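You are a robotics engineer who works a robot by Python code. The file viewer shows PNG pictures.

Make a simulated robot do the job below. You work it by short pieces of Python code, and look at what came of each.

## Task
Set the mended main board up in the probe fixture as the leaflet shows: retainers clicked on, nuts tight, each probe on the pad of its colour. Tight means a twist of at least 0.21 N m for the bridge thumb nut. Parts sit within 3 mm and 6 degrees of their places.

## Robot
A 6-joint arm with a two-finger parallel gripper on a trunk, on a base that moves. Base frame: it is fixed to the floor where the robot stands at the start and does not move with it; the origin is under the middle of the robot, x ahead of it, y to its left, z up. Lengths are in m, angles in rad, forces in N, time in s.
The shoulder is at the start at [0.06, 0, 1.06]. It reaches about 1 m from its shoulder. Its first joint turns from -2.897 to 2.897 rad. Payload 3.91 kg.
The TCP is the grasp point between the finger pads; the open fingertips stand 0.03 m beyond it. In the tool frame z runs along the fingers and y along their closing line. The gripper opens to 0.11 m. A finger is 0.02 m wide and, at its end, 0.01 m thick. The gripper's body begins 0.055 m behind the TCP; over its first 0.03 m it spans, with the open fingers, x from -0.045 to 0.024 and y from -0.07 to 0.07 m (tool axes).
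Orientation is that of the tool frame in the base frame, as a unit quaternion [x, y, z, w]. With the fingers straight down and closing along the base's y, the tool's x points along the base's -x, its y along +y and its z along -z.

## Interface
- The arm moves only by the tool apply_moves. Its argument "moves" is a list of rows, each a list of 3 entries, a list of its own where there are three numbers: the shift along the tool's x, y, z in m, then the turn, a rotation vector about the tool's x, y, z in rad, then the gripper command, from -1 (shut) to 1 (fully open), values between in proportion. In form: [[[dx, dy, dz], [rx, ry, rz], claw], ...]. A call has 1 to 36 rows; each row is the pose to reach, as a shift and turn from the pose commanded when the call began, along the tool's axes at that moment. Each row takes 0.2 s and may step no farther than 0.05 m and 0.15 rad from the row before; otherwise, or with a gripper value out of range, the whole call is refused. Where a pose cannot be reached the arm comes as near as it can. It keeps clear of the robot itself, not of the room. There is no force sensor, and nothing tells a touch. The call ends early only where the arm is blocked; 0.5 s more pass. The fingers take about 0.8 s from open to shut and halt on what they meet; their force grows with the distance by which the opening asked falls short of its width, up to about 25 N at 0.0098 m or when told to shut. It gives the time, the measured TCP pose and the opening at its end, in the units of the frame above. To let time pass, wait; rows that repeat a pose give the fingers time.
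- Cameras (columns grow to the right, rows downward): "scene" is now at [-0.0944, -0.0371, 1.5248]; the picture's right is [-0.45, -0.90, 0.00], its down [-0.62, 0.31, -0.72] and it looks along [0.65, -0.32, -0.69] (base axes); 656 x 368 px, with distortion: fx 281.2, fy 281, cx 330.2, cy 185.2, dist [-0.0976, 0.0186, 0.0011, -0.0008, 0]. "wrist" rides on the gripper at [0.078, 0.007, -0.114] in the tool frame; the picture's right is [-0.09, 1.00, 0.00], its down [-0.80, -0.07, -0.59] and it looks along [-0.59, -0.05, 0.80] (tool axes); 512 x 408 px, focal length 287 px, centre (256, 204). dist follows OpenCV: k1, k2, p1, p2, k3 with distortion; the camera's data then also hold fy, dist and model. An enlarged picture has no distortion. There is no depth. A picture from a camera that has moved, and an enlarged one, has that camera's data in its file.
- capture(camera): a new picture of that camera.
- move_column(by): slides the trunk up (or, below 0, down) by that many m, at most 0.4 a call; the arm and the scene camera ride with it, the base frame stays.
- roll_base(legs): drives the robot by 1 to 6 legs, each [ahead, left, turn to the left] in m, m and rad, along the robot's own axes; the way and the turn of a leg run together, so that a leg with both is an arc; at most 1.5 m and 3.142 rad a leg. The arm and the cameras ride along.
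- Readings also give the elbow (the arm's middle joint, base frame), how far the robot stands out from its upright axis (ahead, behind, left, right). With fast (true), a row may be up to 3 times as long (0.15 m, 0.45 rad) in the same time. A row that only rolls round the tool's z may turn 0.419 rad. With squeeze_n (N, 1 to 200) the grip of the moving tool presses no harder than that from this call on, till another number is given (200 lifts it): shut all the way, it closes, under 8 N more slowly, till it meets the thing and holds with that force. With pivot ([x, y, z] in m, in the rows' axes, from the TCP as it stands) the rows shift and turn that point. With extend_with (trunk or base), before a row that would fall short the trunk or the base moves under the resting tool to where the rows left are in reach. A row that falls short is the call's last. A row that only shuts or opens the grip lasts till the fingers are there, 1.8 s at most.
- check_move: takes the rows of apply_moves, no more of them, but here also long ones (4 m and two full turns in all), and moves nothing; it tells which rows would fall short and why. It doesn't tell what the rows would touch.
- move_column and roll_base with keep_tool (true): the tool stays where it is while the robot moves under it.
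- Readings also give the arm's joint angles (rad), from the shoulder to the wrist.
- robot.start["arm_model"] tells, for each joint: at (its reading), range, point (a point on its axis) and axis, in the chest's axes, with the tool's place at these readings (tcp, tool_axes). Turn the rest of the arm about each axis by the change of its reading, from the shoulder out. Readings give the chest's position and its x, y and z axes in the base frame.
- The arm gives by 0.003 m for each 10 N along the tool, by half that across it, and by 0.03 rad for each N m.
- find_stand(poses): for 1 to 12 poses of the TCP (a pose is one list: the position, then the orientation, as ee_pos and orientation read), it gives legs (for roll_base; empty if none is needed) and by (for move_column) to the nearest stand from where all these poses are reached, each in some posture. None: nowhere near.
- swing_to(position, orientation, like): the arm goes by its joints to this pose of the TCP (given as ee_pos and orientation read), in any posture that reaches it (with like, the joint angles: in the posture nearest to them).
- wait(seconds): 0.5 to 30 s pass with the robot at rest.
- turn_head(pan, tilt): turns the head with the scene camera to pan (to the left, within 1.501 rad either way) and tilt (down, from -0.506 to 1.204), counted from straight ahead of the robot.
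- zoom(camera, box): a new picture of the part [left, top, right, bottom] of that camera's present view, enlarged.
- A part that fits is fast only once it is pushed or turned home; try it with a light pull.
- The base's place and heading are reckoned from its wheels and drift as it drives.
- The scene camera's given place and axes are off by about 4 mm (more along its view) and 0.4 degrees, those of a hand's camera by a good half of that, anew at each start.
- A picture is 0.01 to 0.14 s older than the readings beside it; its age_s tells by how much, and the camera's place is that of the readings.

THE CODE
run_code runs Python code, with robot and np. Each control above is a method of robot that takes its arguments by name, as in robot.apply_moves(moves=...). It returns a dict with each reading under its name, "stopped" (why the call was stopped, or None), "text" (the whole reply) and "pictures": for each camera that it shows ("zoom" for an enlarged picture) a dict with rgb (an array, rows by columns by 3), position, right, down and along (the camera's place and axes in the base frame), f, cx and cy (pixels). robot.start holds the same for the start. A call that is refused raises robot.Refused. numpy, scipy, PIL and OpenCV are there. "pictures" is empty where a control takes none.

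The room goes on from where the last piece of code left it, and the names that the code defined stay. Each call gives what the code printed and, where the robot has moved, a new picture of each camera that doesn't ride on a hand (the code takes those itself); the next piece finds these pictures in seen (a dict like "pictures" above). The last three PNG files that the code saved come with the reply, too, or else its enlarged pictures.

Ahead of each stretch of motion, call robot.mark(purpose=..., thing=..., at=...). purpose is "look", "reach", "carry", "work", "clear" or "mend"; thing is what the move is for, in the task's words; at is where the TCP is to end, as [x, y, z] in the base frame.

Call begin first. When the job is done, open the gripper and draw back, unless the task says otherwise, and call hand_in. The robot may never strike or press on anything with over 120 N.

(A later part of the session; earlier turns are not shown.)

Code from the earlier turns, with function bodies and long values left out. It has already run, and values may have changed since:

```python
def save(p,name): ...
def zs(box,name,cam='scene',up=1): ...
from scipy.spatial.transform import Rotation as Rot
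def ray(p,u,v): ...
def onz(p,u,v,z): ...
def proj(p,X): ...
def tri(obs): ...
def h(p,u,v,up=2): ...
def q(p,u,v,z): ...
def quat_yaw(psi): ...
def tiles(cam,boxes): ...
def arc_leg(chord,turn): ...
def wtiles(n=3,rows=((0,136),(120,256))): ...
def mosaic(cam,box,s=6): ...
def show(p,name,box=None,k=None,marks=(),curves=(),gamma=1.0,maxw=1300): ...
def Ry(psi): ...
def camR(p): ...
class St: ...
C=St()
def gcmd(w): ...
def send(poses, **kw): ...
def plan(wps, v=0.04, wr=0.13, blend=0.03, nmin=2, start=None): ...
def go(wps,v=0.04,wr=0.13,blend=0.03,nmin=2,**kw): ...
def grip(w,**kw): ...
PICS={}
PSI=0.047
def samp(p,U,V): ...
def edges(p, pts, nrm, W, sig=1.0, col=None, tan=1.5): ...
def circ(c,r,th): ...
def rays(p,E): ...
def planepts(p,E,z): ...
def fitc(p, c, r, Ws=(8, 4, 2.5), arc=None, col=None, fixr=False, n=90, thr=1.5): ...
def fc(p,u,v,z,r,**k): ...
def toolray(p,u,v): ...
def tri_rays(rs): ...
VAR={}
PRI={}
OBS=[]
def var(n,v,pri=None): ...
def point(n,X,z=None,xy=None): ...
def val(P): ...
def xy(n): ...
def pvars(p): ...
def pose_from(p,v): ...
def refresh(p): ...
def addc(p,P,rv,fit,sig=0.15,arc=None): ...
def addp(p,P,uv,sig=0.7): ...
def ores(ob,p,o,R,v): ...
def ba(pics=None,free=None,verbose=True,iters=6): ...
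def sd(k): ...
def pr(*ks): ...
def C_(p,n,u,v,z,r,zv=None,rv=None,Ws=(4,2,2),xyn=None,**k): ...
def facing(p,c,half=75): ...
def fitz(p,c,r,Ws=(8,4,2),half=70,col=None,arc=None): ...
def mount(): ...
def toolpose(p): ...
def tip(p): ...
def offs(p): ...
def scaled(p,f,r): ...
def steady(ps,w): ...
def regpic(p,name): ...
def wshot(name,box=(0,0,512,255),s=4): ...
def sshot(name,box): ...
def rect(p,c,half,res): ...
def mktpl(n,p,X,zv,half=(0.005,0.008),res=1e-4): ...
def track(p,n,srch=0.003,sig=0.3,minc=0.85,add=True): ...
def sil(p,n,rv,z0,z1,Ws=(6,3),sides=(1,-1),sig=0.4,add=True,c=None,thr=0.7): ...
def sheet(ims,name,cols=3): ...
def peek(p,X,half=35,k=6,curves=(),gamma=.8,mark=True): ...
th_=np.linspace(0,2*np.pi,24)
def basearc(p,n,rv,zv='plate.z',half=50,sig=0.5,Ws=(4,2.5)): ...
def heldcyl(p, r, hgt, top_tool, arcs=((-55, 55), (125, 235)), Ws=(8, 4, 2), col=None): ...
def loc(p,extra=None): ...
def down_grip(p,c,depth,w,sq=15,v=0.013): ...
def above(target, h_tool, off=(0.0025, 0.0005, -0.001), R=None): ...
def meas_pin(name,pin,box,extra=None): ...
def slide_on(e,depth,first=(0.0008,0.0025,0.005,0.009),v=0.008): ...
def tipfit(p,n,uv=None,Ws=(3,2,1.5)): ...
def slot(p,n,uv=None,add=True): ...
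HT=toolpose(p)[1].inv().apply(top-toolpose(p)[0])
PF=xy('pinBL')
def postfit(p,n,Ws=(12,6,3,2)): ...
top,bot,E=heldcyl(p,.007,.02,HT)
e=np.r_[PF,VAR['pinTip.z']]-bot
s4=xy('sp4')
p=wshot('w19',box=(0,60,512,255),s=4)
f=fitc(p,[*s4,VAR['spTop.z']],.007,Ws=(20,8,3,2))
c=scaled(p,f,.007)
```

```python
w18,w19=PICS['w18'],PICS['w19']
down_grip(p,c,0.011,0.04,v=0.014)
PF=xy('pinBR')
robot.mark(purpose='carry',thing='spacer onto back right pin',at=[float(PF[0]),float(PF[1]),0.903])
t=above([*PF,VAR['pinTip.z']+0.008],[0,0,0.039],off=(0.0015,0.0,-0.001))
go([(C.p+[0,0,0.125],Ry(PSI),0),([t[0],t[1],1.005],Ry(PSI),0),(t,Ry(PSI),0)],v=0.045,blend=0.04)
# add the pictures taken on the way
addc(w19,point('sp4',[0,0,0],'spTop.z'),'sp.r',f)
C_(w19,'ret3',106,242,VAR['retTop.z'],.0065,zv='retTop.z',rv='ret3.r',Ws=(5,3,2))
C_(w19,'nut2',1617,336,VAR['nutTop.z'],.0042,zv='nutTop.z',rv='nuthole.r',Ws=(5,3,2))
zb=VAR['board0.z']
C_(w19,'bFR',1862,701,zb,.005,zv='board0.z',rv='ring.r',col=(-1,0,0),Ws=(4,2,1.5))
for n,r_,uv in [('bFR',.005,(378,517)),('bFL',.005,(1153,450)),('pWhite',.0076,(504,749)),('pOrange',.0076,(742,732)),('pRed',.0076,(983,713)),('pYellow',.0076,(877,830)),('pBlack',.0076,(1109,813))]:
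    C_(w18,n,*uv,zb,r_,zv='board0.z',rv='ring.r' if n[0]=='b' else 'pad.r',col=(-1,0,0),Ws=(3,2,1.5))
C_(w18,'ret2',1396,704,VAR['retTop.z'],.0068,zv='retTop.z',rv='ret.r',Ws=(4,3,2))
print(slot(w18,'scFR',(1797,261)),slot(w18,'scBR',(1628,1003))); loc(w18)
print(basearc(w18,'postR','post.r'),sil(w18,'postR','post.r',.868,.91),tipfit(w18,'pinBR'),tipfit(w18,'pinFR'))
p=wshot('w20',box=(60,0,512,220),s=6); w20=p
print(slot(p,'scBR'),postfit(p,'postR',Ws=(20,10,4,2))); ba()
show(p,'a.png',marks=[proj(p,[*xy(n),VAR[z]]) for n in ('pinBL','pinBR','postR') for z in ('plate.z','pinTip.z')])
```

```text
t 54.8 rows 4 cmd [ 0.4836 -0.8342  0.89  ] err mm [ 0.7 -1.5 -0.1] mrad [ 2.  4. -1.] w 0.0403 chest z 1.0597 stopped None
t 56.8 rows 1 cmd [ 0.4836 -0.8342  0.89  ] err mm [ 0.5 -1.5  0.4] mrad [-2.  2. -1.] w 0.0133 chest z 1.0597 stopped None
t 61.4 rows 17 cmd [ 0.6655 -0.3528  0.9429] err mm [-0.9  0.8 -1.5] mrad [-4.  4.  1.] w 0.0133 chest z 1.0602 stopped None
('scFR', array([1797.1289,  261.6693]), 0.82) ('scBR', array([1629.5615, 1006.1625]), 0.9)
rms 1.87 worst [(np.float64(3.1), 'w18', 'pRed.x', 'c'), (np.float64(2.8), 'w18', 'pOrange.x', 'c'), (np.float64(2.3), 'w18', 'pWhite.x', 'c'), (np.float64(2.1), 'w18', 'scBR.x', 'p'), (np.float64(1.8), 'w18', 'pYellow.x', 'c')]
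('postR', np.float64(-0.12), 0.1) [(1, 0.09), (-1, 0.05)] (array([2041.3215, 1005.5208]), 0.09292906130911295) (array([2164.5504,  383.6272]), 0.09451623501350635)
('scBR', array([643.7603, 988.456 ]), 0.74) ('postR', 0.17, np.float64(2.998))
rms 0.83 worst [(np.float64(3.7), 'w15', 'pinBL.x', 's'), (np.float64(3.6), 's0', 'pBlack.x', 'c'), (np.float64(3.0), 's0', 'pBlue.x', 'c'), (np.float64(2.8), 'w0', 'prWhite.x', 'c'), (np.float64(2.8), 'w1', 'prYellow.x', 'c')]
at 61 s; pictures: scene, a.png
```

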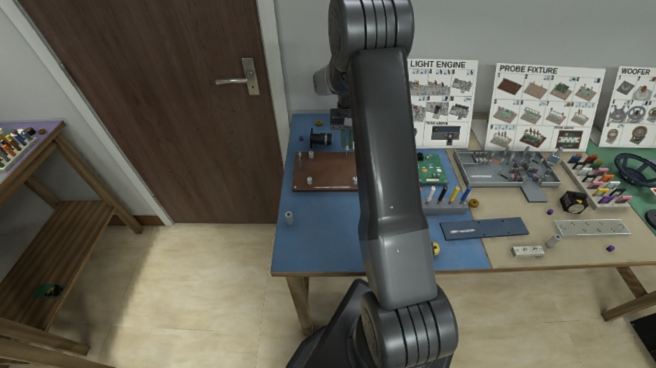

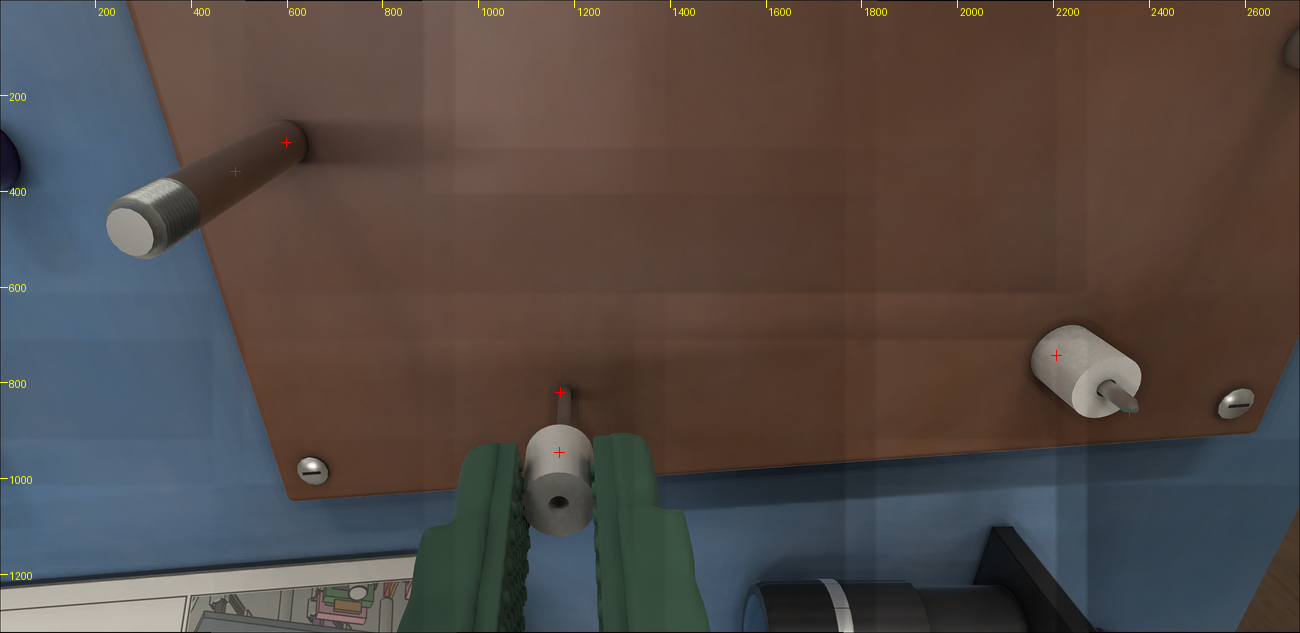

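```python
OBS[:]=[o for o in OBS if not (o['pic']=='w20' and o['v'][0]=='scBR.x') and not (o['pic']=='w15' and o['t']=='s' and o['v'][0]=='pinBL.x')]
print(slot(p,'scBR',(651,986)),slot(p,'scBL',(2587,847))); loc(p)
print(sil(p,'pinBR','pin.r',.866,.875),basearc(p,'pinBR','pin.r'),basearc(p,'postR','post.r'),sil(p,'postR','post.r',.868,.9)); ba()
top,bot,E=heldcyl(p,.007,.02,[0,0,.019],Ws=(15,6,3,2)); HT=toolpose(p)[1].inv().apply(top-toolpose(p)[0])
PF=xy('pinBR'); d=np.r_[PF,VAR['pinTip.z']+0.002]-bot; print(d*1e3,offs(p))
go([(C.p+d*[.8,.8,1],Ry(PSI),0)],v=0.012)
p,e=meas_pin('w21','pinBR',(60,0,312,215),extra=lambda p:(print(postfit(p,'postR')),loc(p),print(slot(p,'scBR')),loc(p)))
peek(p,[*PF,VAR['plate.z']],120,3,curves=[proj(p,circ([*PF,VAR['plate.z']],.0016,th_))]).save('b.png')
if np.linalg.norm(e[:2])<1.5e-3:
    slide_on(e*[.8,.8,1],VAR['pinTip.z']-VAR['plate.z']-0.0003,first=(0.0004,0.0018,0.004,0.008))
    p=wshot('w22',box=(200,130,312,225),s=4); show(p,'a.png',k=1.5)
```

```text
('scBR', array([650.3299, 988.1826]), 0.94) ('scBL', array([2586.3693,  847.4152]), 0.92)
rms 0.97 worst [(np.float64(1.7), 'w20', 'scBR.x', 'p'), (np.float64(0.1), 'w20', 'scBL.x', 'p'), (np.float64(0.1), 'w20', 'postR.x', 'c')]
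[(1, 0.07), (-1, 0.05)] ('pinBR', np.float64(0.46), 0.57) ('postR', np.float64(-1.12), 0.44) [(1, 0.14), (-1, 0.11)]
rms 0.81 worst [(np.float64(3.6), 's0', 'pBlack.x', 'c'), (np.float64(3.0), 's0', 'pBlue.x', 'c'), (np.float64(2.8), 'w0', 'prWhite.x', 'c'), (np.float64(2.8), 'w1', 'prYellow.x', 'c'), (np.float64(2.7), 'w1', 'pBlue.x', 'c')]
top tool [ 0.78  0.03 20.6 ] res 0.16 0.05 bottom-top mm [ -0.1   -0.12 -20.  ]
[ 1.6999  0.6512 -2.5714] (array([ 0.0001,  0.0003, -0.0024]), array([-0.0062,  0.0008,  0.0008]))
t 62.1 rows 2 cmd [ 0.6669 -0.3522  0.9404] err mm [-1.1  0.8 -1.7] mrad [-4.  4.  1.] w 0.0133 chest z 1.0602 stopped None
[None, None, None, None, None]
('postR', 0.18, np.float64(2.96))
rms 0.1 worst [(np.float64(0.1), 'w21', 'postR.x', 'c')]
('scBR', array([639.1732, 982.6882]), 0.94)
rms 0.24 worst [(np.float64(0.3), 'w21', 'scBR.x', 'p'), (np.float64(0.1), 'w21', 'postR.x', 'c')]
('pinBR', np.float64(-0.4), 0.28) [(1, 0.07), (-1, 0.08)]
rms 0.23 worst [(np.float64(0.4), 'w21', 'pinBR.x', 'c'), (np.float64(0.2), 'w21', 'pinBR.x', 's'), (np.float64(0.1), 'w21', 'postR.x', 'c'), (np.float64(0.1), 'w21', 'scBR.x', 'p'), (np.float64(0.1), 'w21', 'pinBR.x', 's')]
top tool [ 0.81  0.02 20.55] res 0.15 0.06 bottom-top mm [ -0.08  -0.09 -20.  ]
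pin-bottom [-0.1525  0.1659 -2.8472] (array([ 0.0006,  0.0002, -0.0017]), array([-0.0052,  0.    ,  0.0001]))
t 64.1 rows 8 cmd [ 0.6667 -0.3521  0.9059] err mm [ 0.7  0.4 -1.1] mrad [-4.  4.  3.] w 0.0124 chest z 1.0602 stopped None
at 64 s; pictures: scene, b.png, a.png
```

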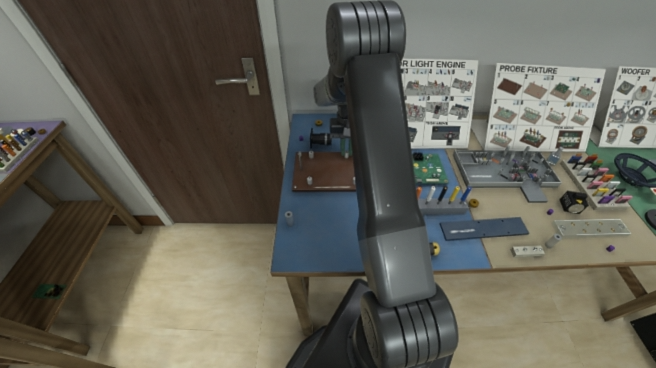

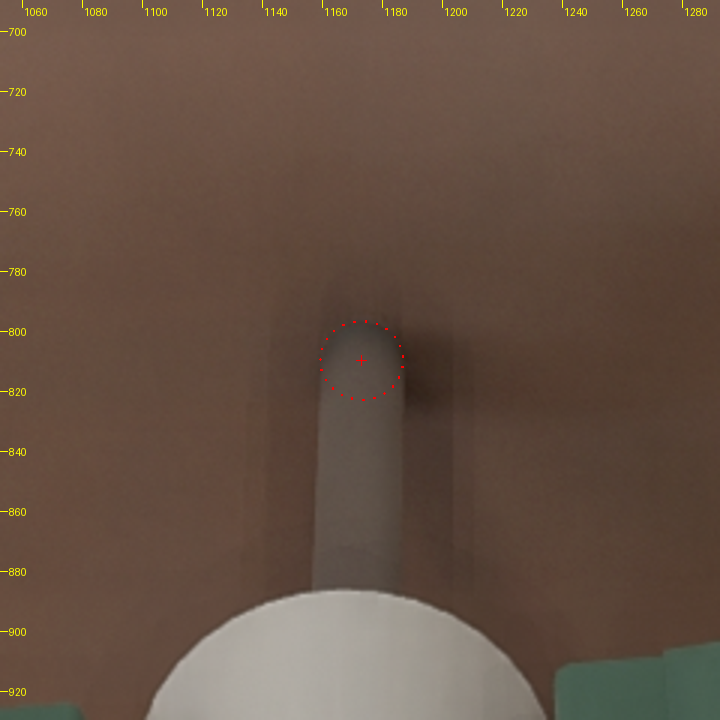

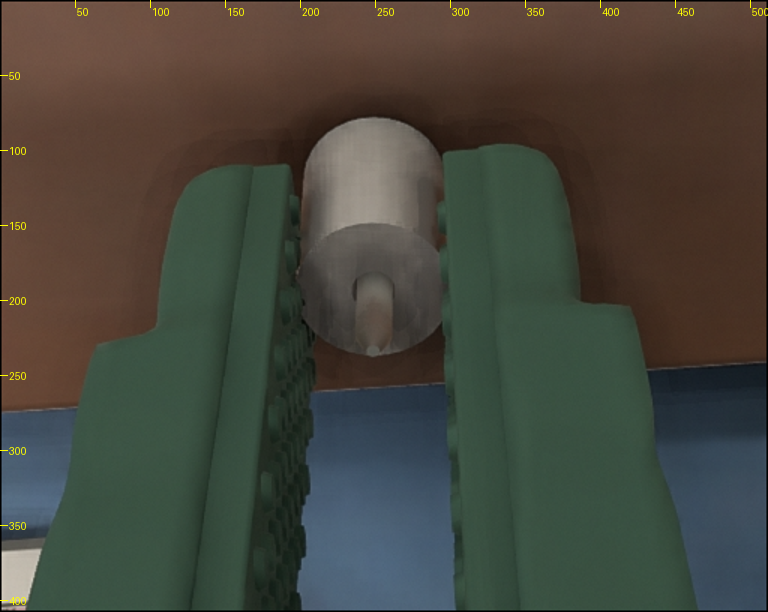

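```python
SB=sshot('s4',[385,140,455,200]); show(SB,'a.png',gamma=.6)
show(w18,'b.png',[700,850,1200,1120],gamma=.5)
SL=sshot('s5',[380,50,490,160]); show(SL,'c.png')
pr('board0.z','spTop.z','plate.z','pinTip.z','postTop.z')
for n in ('bFL','bFR','bBL','bBR','pinFL','pinFR','pinBL','pinBR','postL','postR'): print(n,xy(n))
```

```text
board0.z=864.91(0.00)  spTop.z=869.21(0.00)  plate.z=863.36(0.00)  pinTip.z=895.32(0.00)  postTop.z=939.16(0.00)
bFL [ 0.5614 -0.5288]
bFR [ 0.5678 -0.6687]
bBL [ 0.6791 -0.5234]
bBR [ 0.6844 -0.6413]
pinFL [ 0.5432 -0.2393]
pinFR [ 0.5495 -0.3793]
pinBL [ 0.661 -0.234]
pinBR [ 0.6664 -0.3519]
postL [ 0.6008 -0.2066]
postR [ 0.6098 -0.4066]
at 64 s; pictures: a.png, b.png, c.png
```

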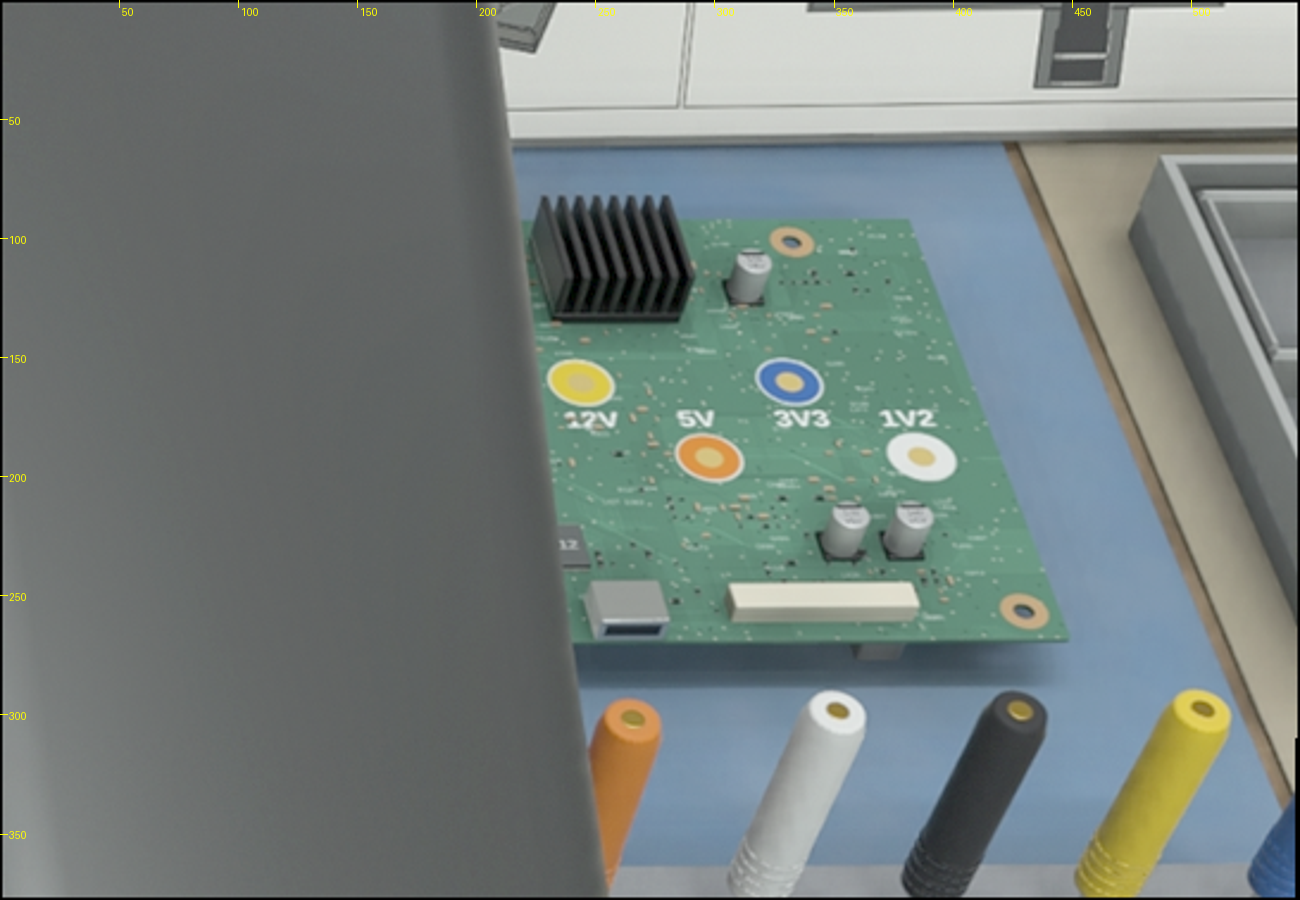

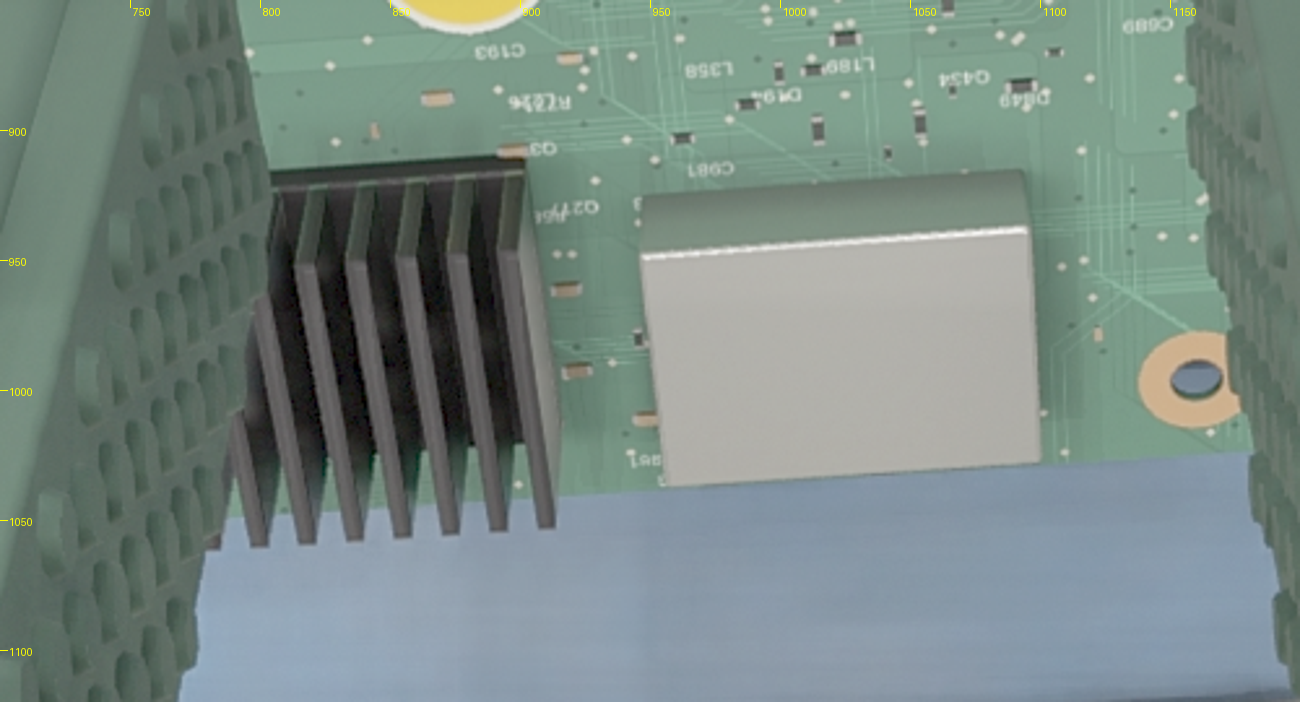

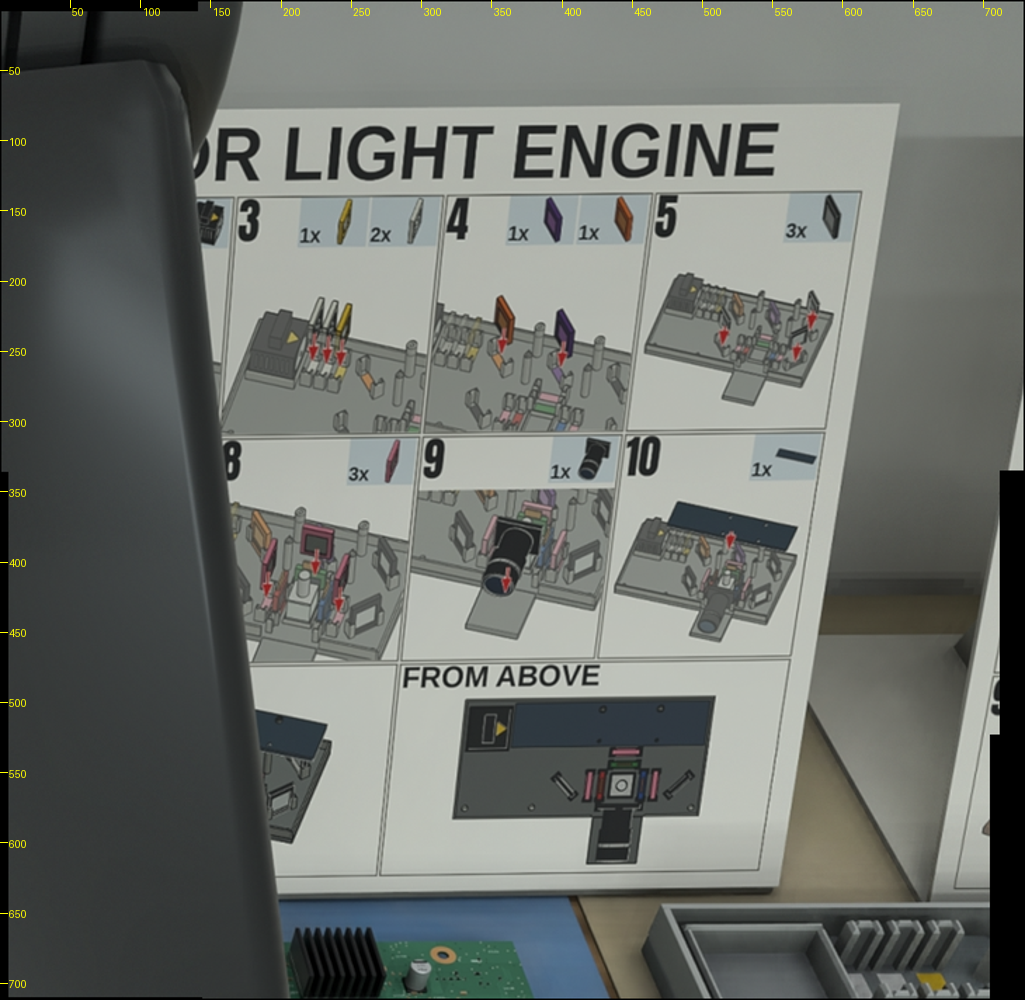

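```python
zb=VAR['board0.z']
for n in ('pYellow','pBlue','pOrange','pWhite','bBR','bFR'):
    u,v=proj(SB,[*xy(n),zb]); C_(SB,n,u,v,zb,.005 if n[0]=='b' else .0076,zv='board0.z',rv='ring.r' if n[0]=='b' else 'pad.r',col=(-1,0,0),Ws=(3,2,1.5))
loc(SB)
FLb=onz(w18,901.5,909,zb); print('hs front-left base',FLb,onz(SB,232,135,zb),'front-right base',onz(SB,285,134.5,zb))
print('top back-left',tri([(w18,913,1053),(SB,227,82.5)]),'top front-left',tri([(w18,898,946),(SB,237,118)]))
print('can',onz(w18,946,926,zb),onz(w18,1093,915,zb),'cap',onz(SB,313,123,zb))
# leaflet
TZ=VAR['spTop.z']-.02
bl=onz(SL,553,636,TZ); bl2=onz(SL,220,639,TZ); print('leaflet foot',bl,bl2)
ey=np.array([-np.sin(PSI),np.cos(PSI),0]); ex=np.array([np.cos(PSI),np.sin(PSI),0])
o_,d_=ray(SL,641,73); t_=((bl-o_)@ey)/(d_@ey); tr=o_+t_*d_; print('top right',tr,'lean',np.degrees(np.arctan2((tr-bl)@ex,tr[2]-bl[2])))
```

```text
rms 1.57 worst [(np.float64(3.5), 's4', 'pBlue.x', 'c'), (np.float64(1.2), 's4', 'pWhite.x', 'c'), (np.float64(0.8), 's4', 'bBR.x', 'c'), (np.float64(0.5), 's4', 'bFR.x', 'c'), (np.float64(0.4), 's4', 'pOrange.x', 'c')]
hs front-left base [ 0.6544 -0.5798  0.8649] [ 0.6547 -0.5804  0.8649] front-right base [ 0.6562 -0.6098  0.8649]
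top back-left (array([ 0.6828, -0.5788,  0.8786]), array([0.0002, 0.0002])) top front-left (array([ 0.6556, -0.5802,  0.8772]), array([0.0003, 0.0003]))
can [ 0.659  -0.5704  0.8649] [ 0.6574 -0.5386  0.8649] cap [ 0.6661 -0.6271  0.8649]
leaflet foot [ 0.7453 -0.7974  0.8492] [ 0.7348 -0.5994  0.8492]
top right [ 0.9007 -0.7901  1.1115] lean 30.675483807933364
at 64 s; pictures: none, as the robot has not moved
```

```python
grip(0.05)
hs=np.array([0.6545,-0.5800,0])+ex*0.0142-ey*0.015; print(hs)
RB=Ry(PSI+np.pi/2)
robot.mark(purpose='reach',thing='main board (by its heat sink)',at=[float(hs[0]),float(hs[1]),0.897])
go([(C.p+[0,0,0.095],Ry(PSI),.05),([hs[0],hs[1],0.995],RB,.05),([hs[0],hs[1],0.94],RB,.05)],v=0.04,wr=0.14)
p=wshot('w23',box=(0,0,512,250),s=5); show(p,'a.png',gamma=.8,marks=[proj(p,[*hs[:2],.878])]+[proj(p,[*xy(n),zb]) for n in ('pYellow','pBlue','pOrange','pWhite','bBR','bFR','pRed','pBlack','bFL','bBL')])
```

```text
t 64.8 rows 1 cmd [ 0.6667 -0.3521  0.9059] err mm [ 1.1  0.8 -1.2] mrad [-4.  4.  3.] w 0.0507 chest z 1.0602 stopped None
[ 0.6694 -0.5943  0.    ]
t 68.7 rows 17 cmd [ 0.6694 -0.5943  0.94  ] err mm [1.2 0.2 0.1] mrad [-1.  1. -2.] w 0.0507 chest z 1.0601 stopped None
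at 69 s; pictures: scene, a.png
```

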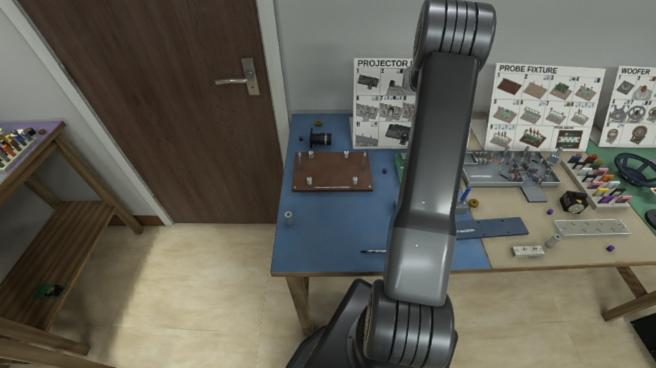

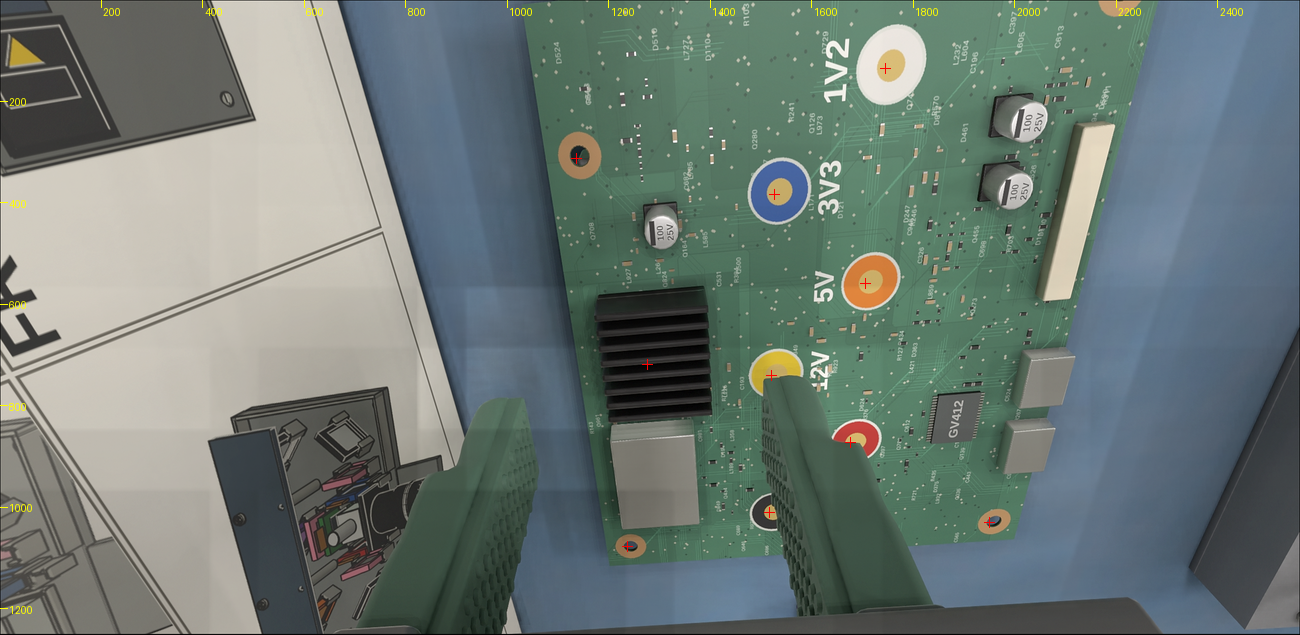

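```python
w23=p
def bfit(p,names,z=None,Ws=(14,6,3,2),add=True):
    out={}
    for n in names:
        r_=.005 if n[0]=='b' else .0076
        f=fitc(p,[*xy(n),VAR['board0.z']],r_,Ws=Ws,col=(-1,0,0)); out[n]=(round(f['res'],2),round(f['r']*1e3,2))
        if add and f['res']<.4 and abs(f['r']-r_)<3e-4: addc(p,point(n,[0,0,0],'board0.z'),'ring.r' if n[0]=='b' else 'pad.r',f,sig=0.25)
    return out
print(bfit(p,['pWhite','pBlue','pOrange','bBR','bBL','bFL']))
OBS[:]=[o for o in OBS if not (o['pic'] in('s0','s4') and o['v'][0] in('pBlack.x','pBlue.x'))]
ba(); pr(*['wm%d'%i for i in range(6)]); pr('board0.z','plate.z','pinTip.z','spTop.z'); zb=VAR['board0.z']
fh=fitc(p,[*xy('bBR'),zb],.002,Ws=(4,2)); print('hole r',fh['r'])
show(p,'a.png',[1120,520,1460,860],gamma=.5)
B=np.array([xy(n) for n in ('bFL','bFR','bBL','bBR')]); Pn=np.array([xy(n) for n in ('pinFL','pinFR','pinBL','pinBR')])
def rigid2(A,B):
    a,b=A.mean(0),B.mean(0); H=(A-a).T@(B-b); th=np.arctan2(H[0,1]-H[1,0],H[0,0]+H[1,1]); Rm=np.array([[np.cos(th),-np.sin(th)],[np.sin(th),np.cos(th)]])
    return th,Rm,b-Rm@a,(A@Rm.T+b-Rm@a-B)*1e3
print(rigid2(B,Pn)); print('fixture yaw',np.arctan2(*(xy('postL')-xy('postR'))[::-1])-np.pi/2,'board yaw',np.arctan2(*(B[0]-B[1])[::-1])-np.pi/2)
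```

```text
{'pWhite': (0.09, np.float64(7.58)), 'pBlue': (0.19, np.float64(7.61)), 'pOrange': (0.07, np.float64(7.58)), 'bBR': (0.09, np.float64(5.07)), 'bBL': (0.06, np.float64(5.08)), 'bFL': (0.07, np.float64(5.08))}
rms 0.75 worst [(np.float64(2.9), 'w1', 'pBlue.x', 'c'), (np.float64(2.8), 'w0', 'prWhite.x', 'c'), (np.float64(2.8), 'w1', 'prYellow.x', 'c'), (np.float64(2.7), 'w0', 'pBlue.x', 'c'), (np.float64(2.6), 's0', 'pRed.x', 'c')]
wm0=1.32(0.22)  wm1=-2.39(0.26)  wm2=-0.84(0.55)  wm3=0.29(0.59)  wm4=-1.90(0.62)  wm5=-2.97(0.70)
board0.z=865.10(0.57)  plate.z=863.43(0.56)  pinTip.z=895.40(0.56)  spTop.z=869.27(0.57)
hole r 0.002299143942460043
(np.float64(-0.0006068771469272221), array([[ 1.    ,  0.0006],
       [-0.0006,  1.    ]]), array([-0.0178,  0.2898]), array([[ 0.0253, -0.0227],
       [ 0.0852,  0.041 ],
       [-0.021 , -0.0075],
       [-0.0895, -0.0109]]))
fixture yaw 0.04487222003899993 board yaw 0.045841610175011205
at 69 s; pictures: a.png
```

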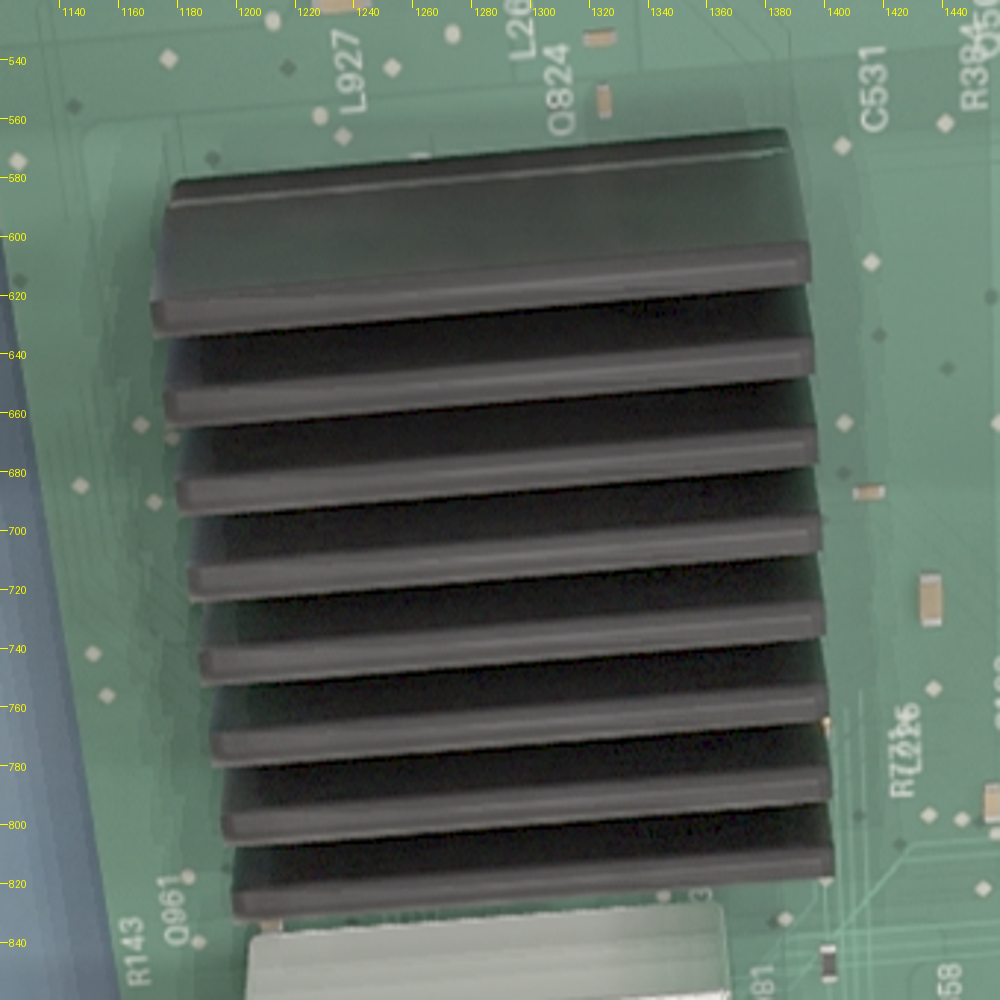

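```python
b1,b2=onz(p,1178,581,zb),onz(p,1387,563,zb)
o_,d_=ray(p,1171,622); t_=((b1-o_)@ey)/(d_@ey); hz=(o_+t_*d_)[2]; print('hs top z',hz,'len',np.linalg.norm(b1-b2))
tops=np.array([onz(p,*uv,hz) for uv in [(1171,622),(1394,601),(1199,832),(1403,818)]]); print(tops)
hs=tops.mean(0); hs[:2]=hs[:2]+((b1+b2)/2-hs)[:2]@ex[:2]*ex[:2]
print('centre',hs,'board centre',B.mean(0),(hs-tip(p))*1e3,offs(p))
d=np.r_[hs[:2],zb+0.003]-tip(p)
send(steady(plan([(C.p+d,RB,0.05)],v=0.014),0.05))
p=wshot('w24',box=(150,0,420,240),s=4)
print(bfit(p,['pBlue','pOrange','bBR'])); loc(p); print('tip-target',(tip(p)-np.r_[hs[:2],zb])*1e3,offs(p)); show(p,'a.png',k=1)
```

```text
hs top z 0.8797857299720667 len 0.027800036730132944
[[ 0.6829 -0.6083  0.8798]
 [ 0.6551 -0.6098  0.8798]
 [ 0.6816 -0.5785  0.8798]
 [ 0.6537 -0.5795  0.8798]]
centre [ 0.6682 -0.594   0.8798] board centre [ 0.623  -0.5907] [ -2.2114  -0.739  -29.9898] (array([ 0.0011,  0.001 , -0.0002]), array([ 0.0013,  0.0028, -0.0007]))
t 70.2 rows 5 cmd [ 0.6672 -0.5951  0.8983] err mm [ 0.   0.1 -0.9] mrad [-1.  1. -2.] w 0.0507 chest z 1.0601 stopped None
{'pBlue': (0.18, np.float64(7.63)), 'pOrange': (0.06, np.float64(7.61)), 'bBR': (0.08, np.float64(5.08))}
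rms 0.5 worst [(np.float64(0.8), 'w24', 'pOrange.x', 'c'), (np.float64(0.2), 'w24', 'bBR.x', 'c'), (np.float64(0.2), 'w24', 'pBlue.x', 'c')]
tip-target [-1.122  -0.4455  2.1015] (array([-0.0001,  0.0006, -0.0011]), array([ 0.0026,  0.0023, -0.0017]))
at 70 s; pictures: scene, a.png
```

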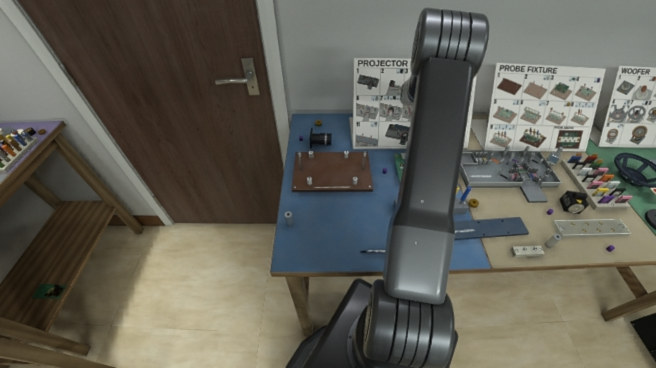

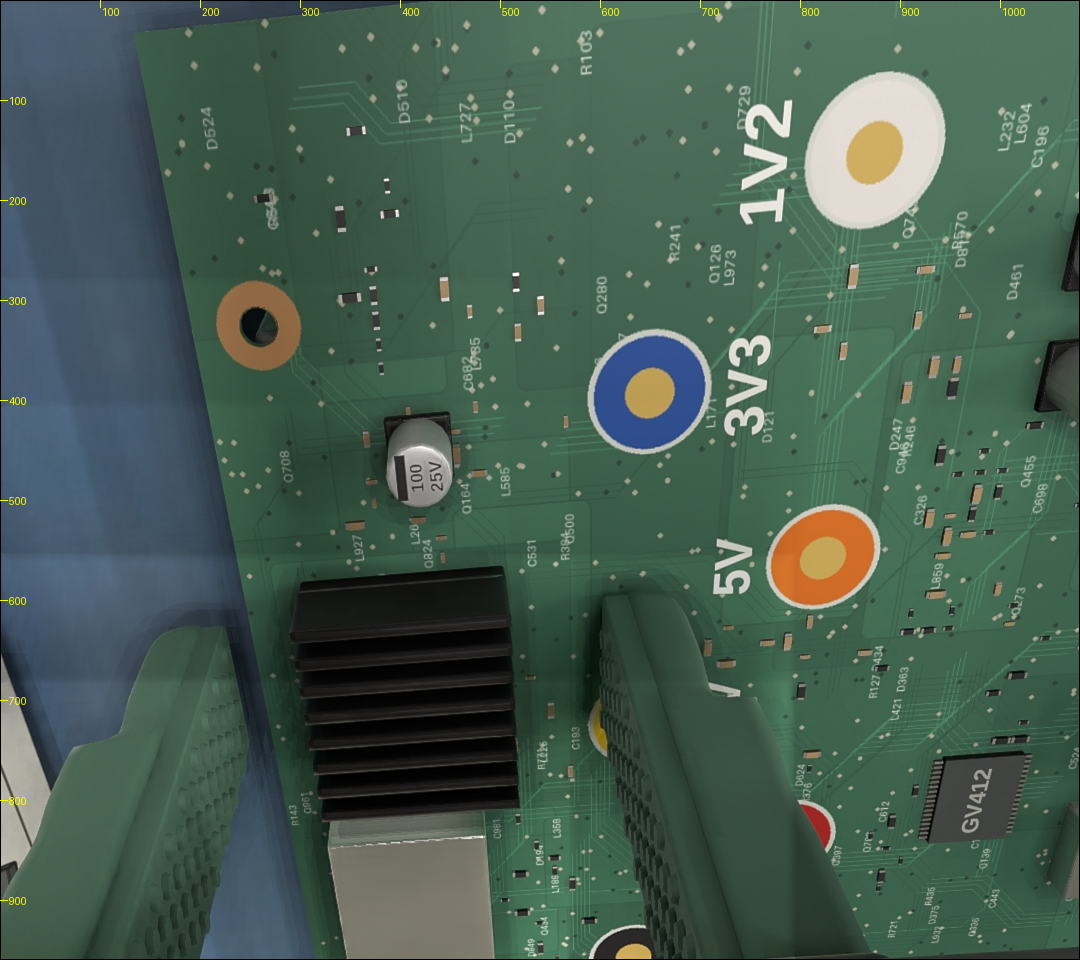

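```python
w24=p
send([(C.p+[0.0008,0,0],RB,0.0)],squeeze_n=25)
robot.mark(purpose='carry',thing='main board onto the four pins',at=[0.6505,-0.305,0.9175])
go([(C.p+[0,0,0.03],RB,0)],v=0.013)
def twin(p,name,ref,sp=0.005,sr=0.05):
    # the same picture, placed relative to a carried part as it lay at first
    q_=dict(p); q_['raw']=ref['raw']; regpic(q_,name)
    for i in range(6):
        VAR['%s#%d'%(name,i)]=VAR['%s#%d'%(ref['name'],i)]; PRI['%s#%d'%(name,i)]=(VAR['%s#%d'%(name,i)],sp if i<3 else sr)
    refresh(q_); return q_
def carried(p,q_):
    # map from the part's first place to where it is now
    Rm=camR(p)@camR(q_).T; return Rm,p['position']-Rm@q_['position']
p=wshot('w25',box=(150,0,512,240),s=5); w25=p
qb=twin(p,'w25b',w24)
print(bfit(qb,['pWhite','pBlue','pOrange','bBR'],Ws=(25,10,4,2))); loc(qb); print(bfit(qb,['bFL','bBL'],Ws=(6,3,2))); loc(qb)
Rm,tm=carried(p,qb); print('board turn mrad',Rot.from_matrix(Rm).as_rotvec()*1e3,'shift',Rm@hs+tm-hs)
show(qb,'a.png',marks=[proj(qb,[*xy(n),zb]) for n in ('pYellow','pBlue','pOrange','pWhite','bBR','bFR','pRed','pBlack','bFL','bBL')])
```

```text
t 71.3 rows 1 cmd [ 0.668  -0.5951  0.8983] err mm [ 1.7 -0.6  0.3] mrad [-1. -1. -2.] w 0.0277 chest z 1.0601 stopped None
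t 72.6 rows 4 cmd [ 0.668  -0.5951  0.9283] err mm [ 0.4 -0.8 -2.1] mrad [-1. -1.  1.] w 0.0277 chest z 1.0601 stopped None
{'pWhite': (0.13, np.float64(7.55)), 'pBlue': (0.24, np.float64(7.59)), 'pOrange': (0.11, np.float64(7.56)), 'bBR': (0.1, np.float64(5.06))}
rms 0.92 worst [(np.float64(1.2), 'w25b', 'pWhite.x', 'c'), (np.float64(1.1), 'w25b', 'pOrange.x', 'c'), (np.float64(0.7), 'w25b', 'bBR.x', 'c'), (np.float64(0.4), 'w25b', 'pBlue.x', 'c')]
numpy/_core/fromnumeric.py:3860: RuntimeWarning: Mean of empty slice.
  return _methods._mean(a, axis=axis, dtype=dtype,
numpy/_core/_methods.py:144: RuntimeWarning: invalid value encountered in scalar divide
  ret = ret.dtype.type(ret / rcount)
{'bFL': (nan, np.float64(5.0)), 'bBL': (nan, np.float64(5.0))}
rms 0.92 worst [(np.float64(1.2), 'w25b', 'pWhite.x', 'c'), (np.float64(1.1), 'w25b', 'pOrange.x', 'c'), (np.float64(0.7), 'w25b', 'bBR.x', 'c'), (np.float64(0.4), 'w25b', 'pBlue.x', 'c')]
board turn mrad [ 0.2001 -9.8577 -1.5715] shift [-0.0004 -0.0006  0.0308]
at 73 s; pictures: scene, a.png
```

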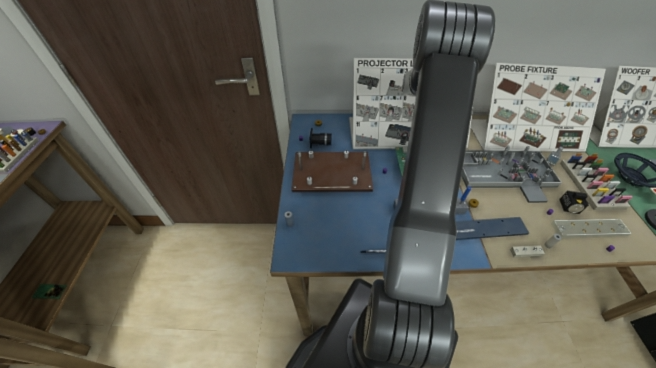

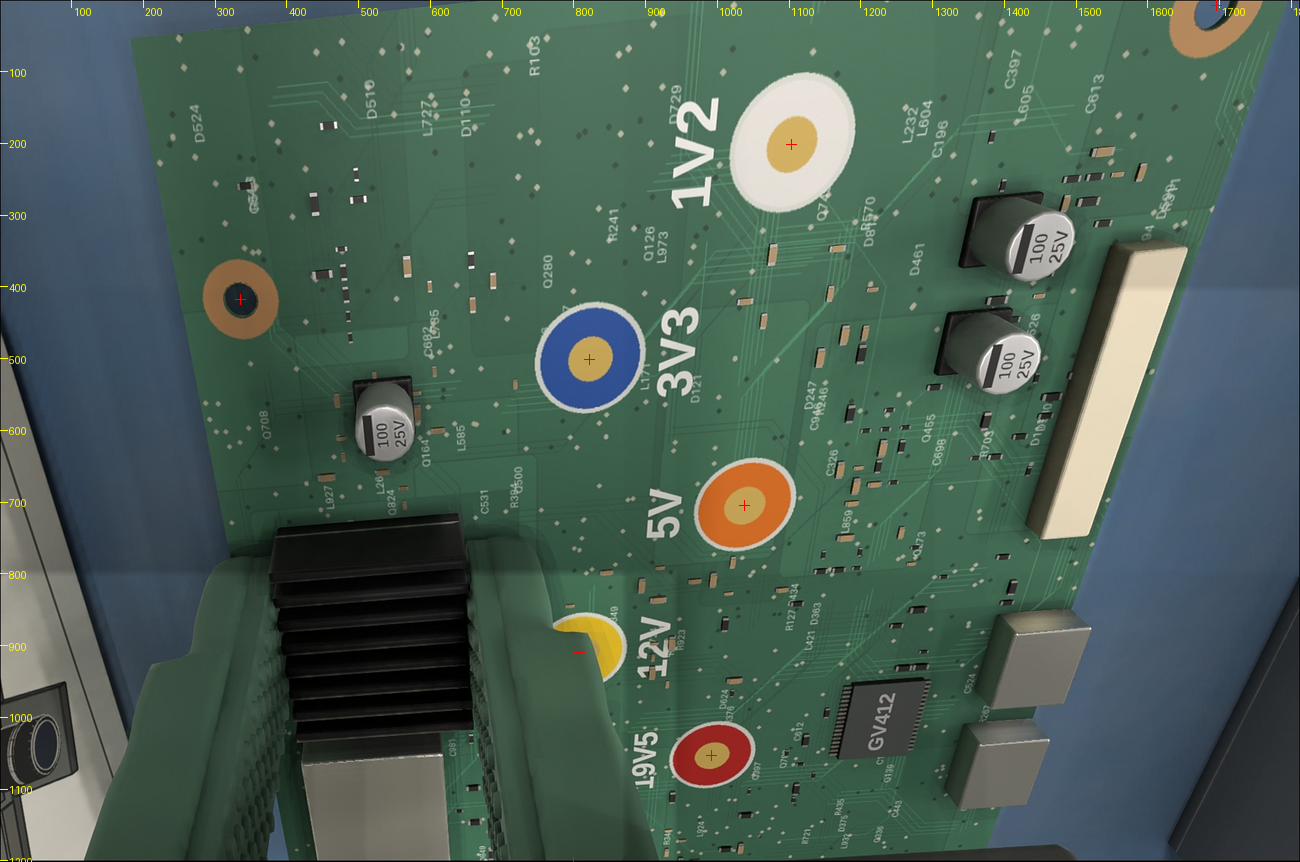

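```python
print(bfit(qb,['pRed'],Ws=(6,3,2))); loc(qb); Rm,tm=carried(p,qb)
th0,R2,t2,_=rigid2(B,Pn)
Rgoal=Rot.from_euler('z',th0)
def board_move(Rm,tm,ztop,gain=1.0):
    # command that takes the board from its present pose to level, over the pins, top face at ztop
    cB=np.r_[B.mean(0),zb]; now=Rm@cB+tm; goal=np.r_[Pn.mean(0),ztop]
    dR=Rot.from_rotvec((Rgoal*Rot.from_matrix(Rm).inv()).as_rotvec()*gain)
    return goal+dR.apply(C.p-now), dR*C.R
t,Rt=board_move(Rm,tm,0.904); print(t,(Rt*RB.inv()).as_rotvec())
go([([C.p[0]-0.008,C.p[1],1.005],Rt,0),([t[0],t[1],1.005],Rt,0),(t,Rt,0)],v=0.03,blend=0.025)
p=wshot('w26',box=(0,0,512,240),s=5); w26=p
qb=twin(p,'w26b',PICS['w25b'])
print(bfit(qb,['pWhite','pBlue','pOrange','bBR','pRed'],Ws=(10,4,2))); loc(qb)
Rm,tm=carried(p,qb); print('board turn mrad',Rot.from_matrix(Rm).as_rotvec()*1e3)
print((np.c_[B,[zb]*4]@Rm.T+tm-np.c_[Pn,[VAR['pinTip.z']]*4])*1e3)
show(p,'a.png',marks=[proj(p,[*xy('pinBR'),VAR['pinTip.z']])])
S=sshot('s6',[285,135,365,195]); show(S,'b.png',gamma=.8)
peek(p,[*xy('pinBR'),VAR['pinTip.z']],70,5).save('c.png')
```

```text
{'pRed': (0.09, np.float64(7.57))}
rms 0.95 worst [(np.float64(1.4), 'w25b', 'pWhite.x', 'c'), (np.float64(1.1), 'w25b', 'pOrange.x', 'c'), (np.float64(0.9), 'w25b', 'pRed.x', 'c'), (np.float64(0.8), 'w25b', 'bBR.x', 'c'), (np.float64(0.3), 'w25b', 'pBlue.x', 'c')]
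[ 0.6503 -0.3051  0.9365] [0.0002 0.0085 0.0005]
t 76.1 rows 16 cmd [ 0.6503 -0.3051  0.9365] err mm [ 1.8 -1.5 -1.2] mrad [ 1. -1. -4.] w 0.0277 chest z 1.0599 stopped None
{'pWhite': (0.12, np.float64(7.56)), 'pBlue': (0.26, np.float64(7.59)), 'pOrange': (0.09, np.float64(7.56)), 'bBR': (0.1, np.float64(5.05)), 'pRed': (0.07, np.float64(7.57))}
rms 0.99 worst [(np.float64(1.4), 'w26b', 'pWhite.x', 'c'), (np.float64(1.1), 'w26b', 'pOrange.x', 'c'), (np.float64(1.0), 'w26b', 'pRed.x', 'c'), (np.float64(0.8), 'w26b', 'bBR.x', 'c'), (np.float64(0.3), 'w26b', 'pBlue.x', 'c')]
board turn mrad [-0.5609  1.5926  1.7857]
[[0.7309 0.248  7.6016]
 [1.1256 0.3273 7.6696]
 [0.6714 0.545  7.4109]
 [0.8851 0.5546 7.4683]]
at 76 s; pictures: scene, a.png, b.png, c.png
```

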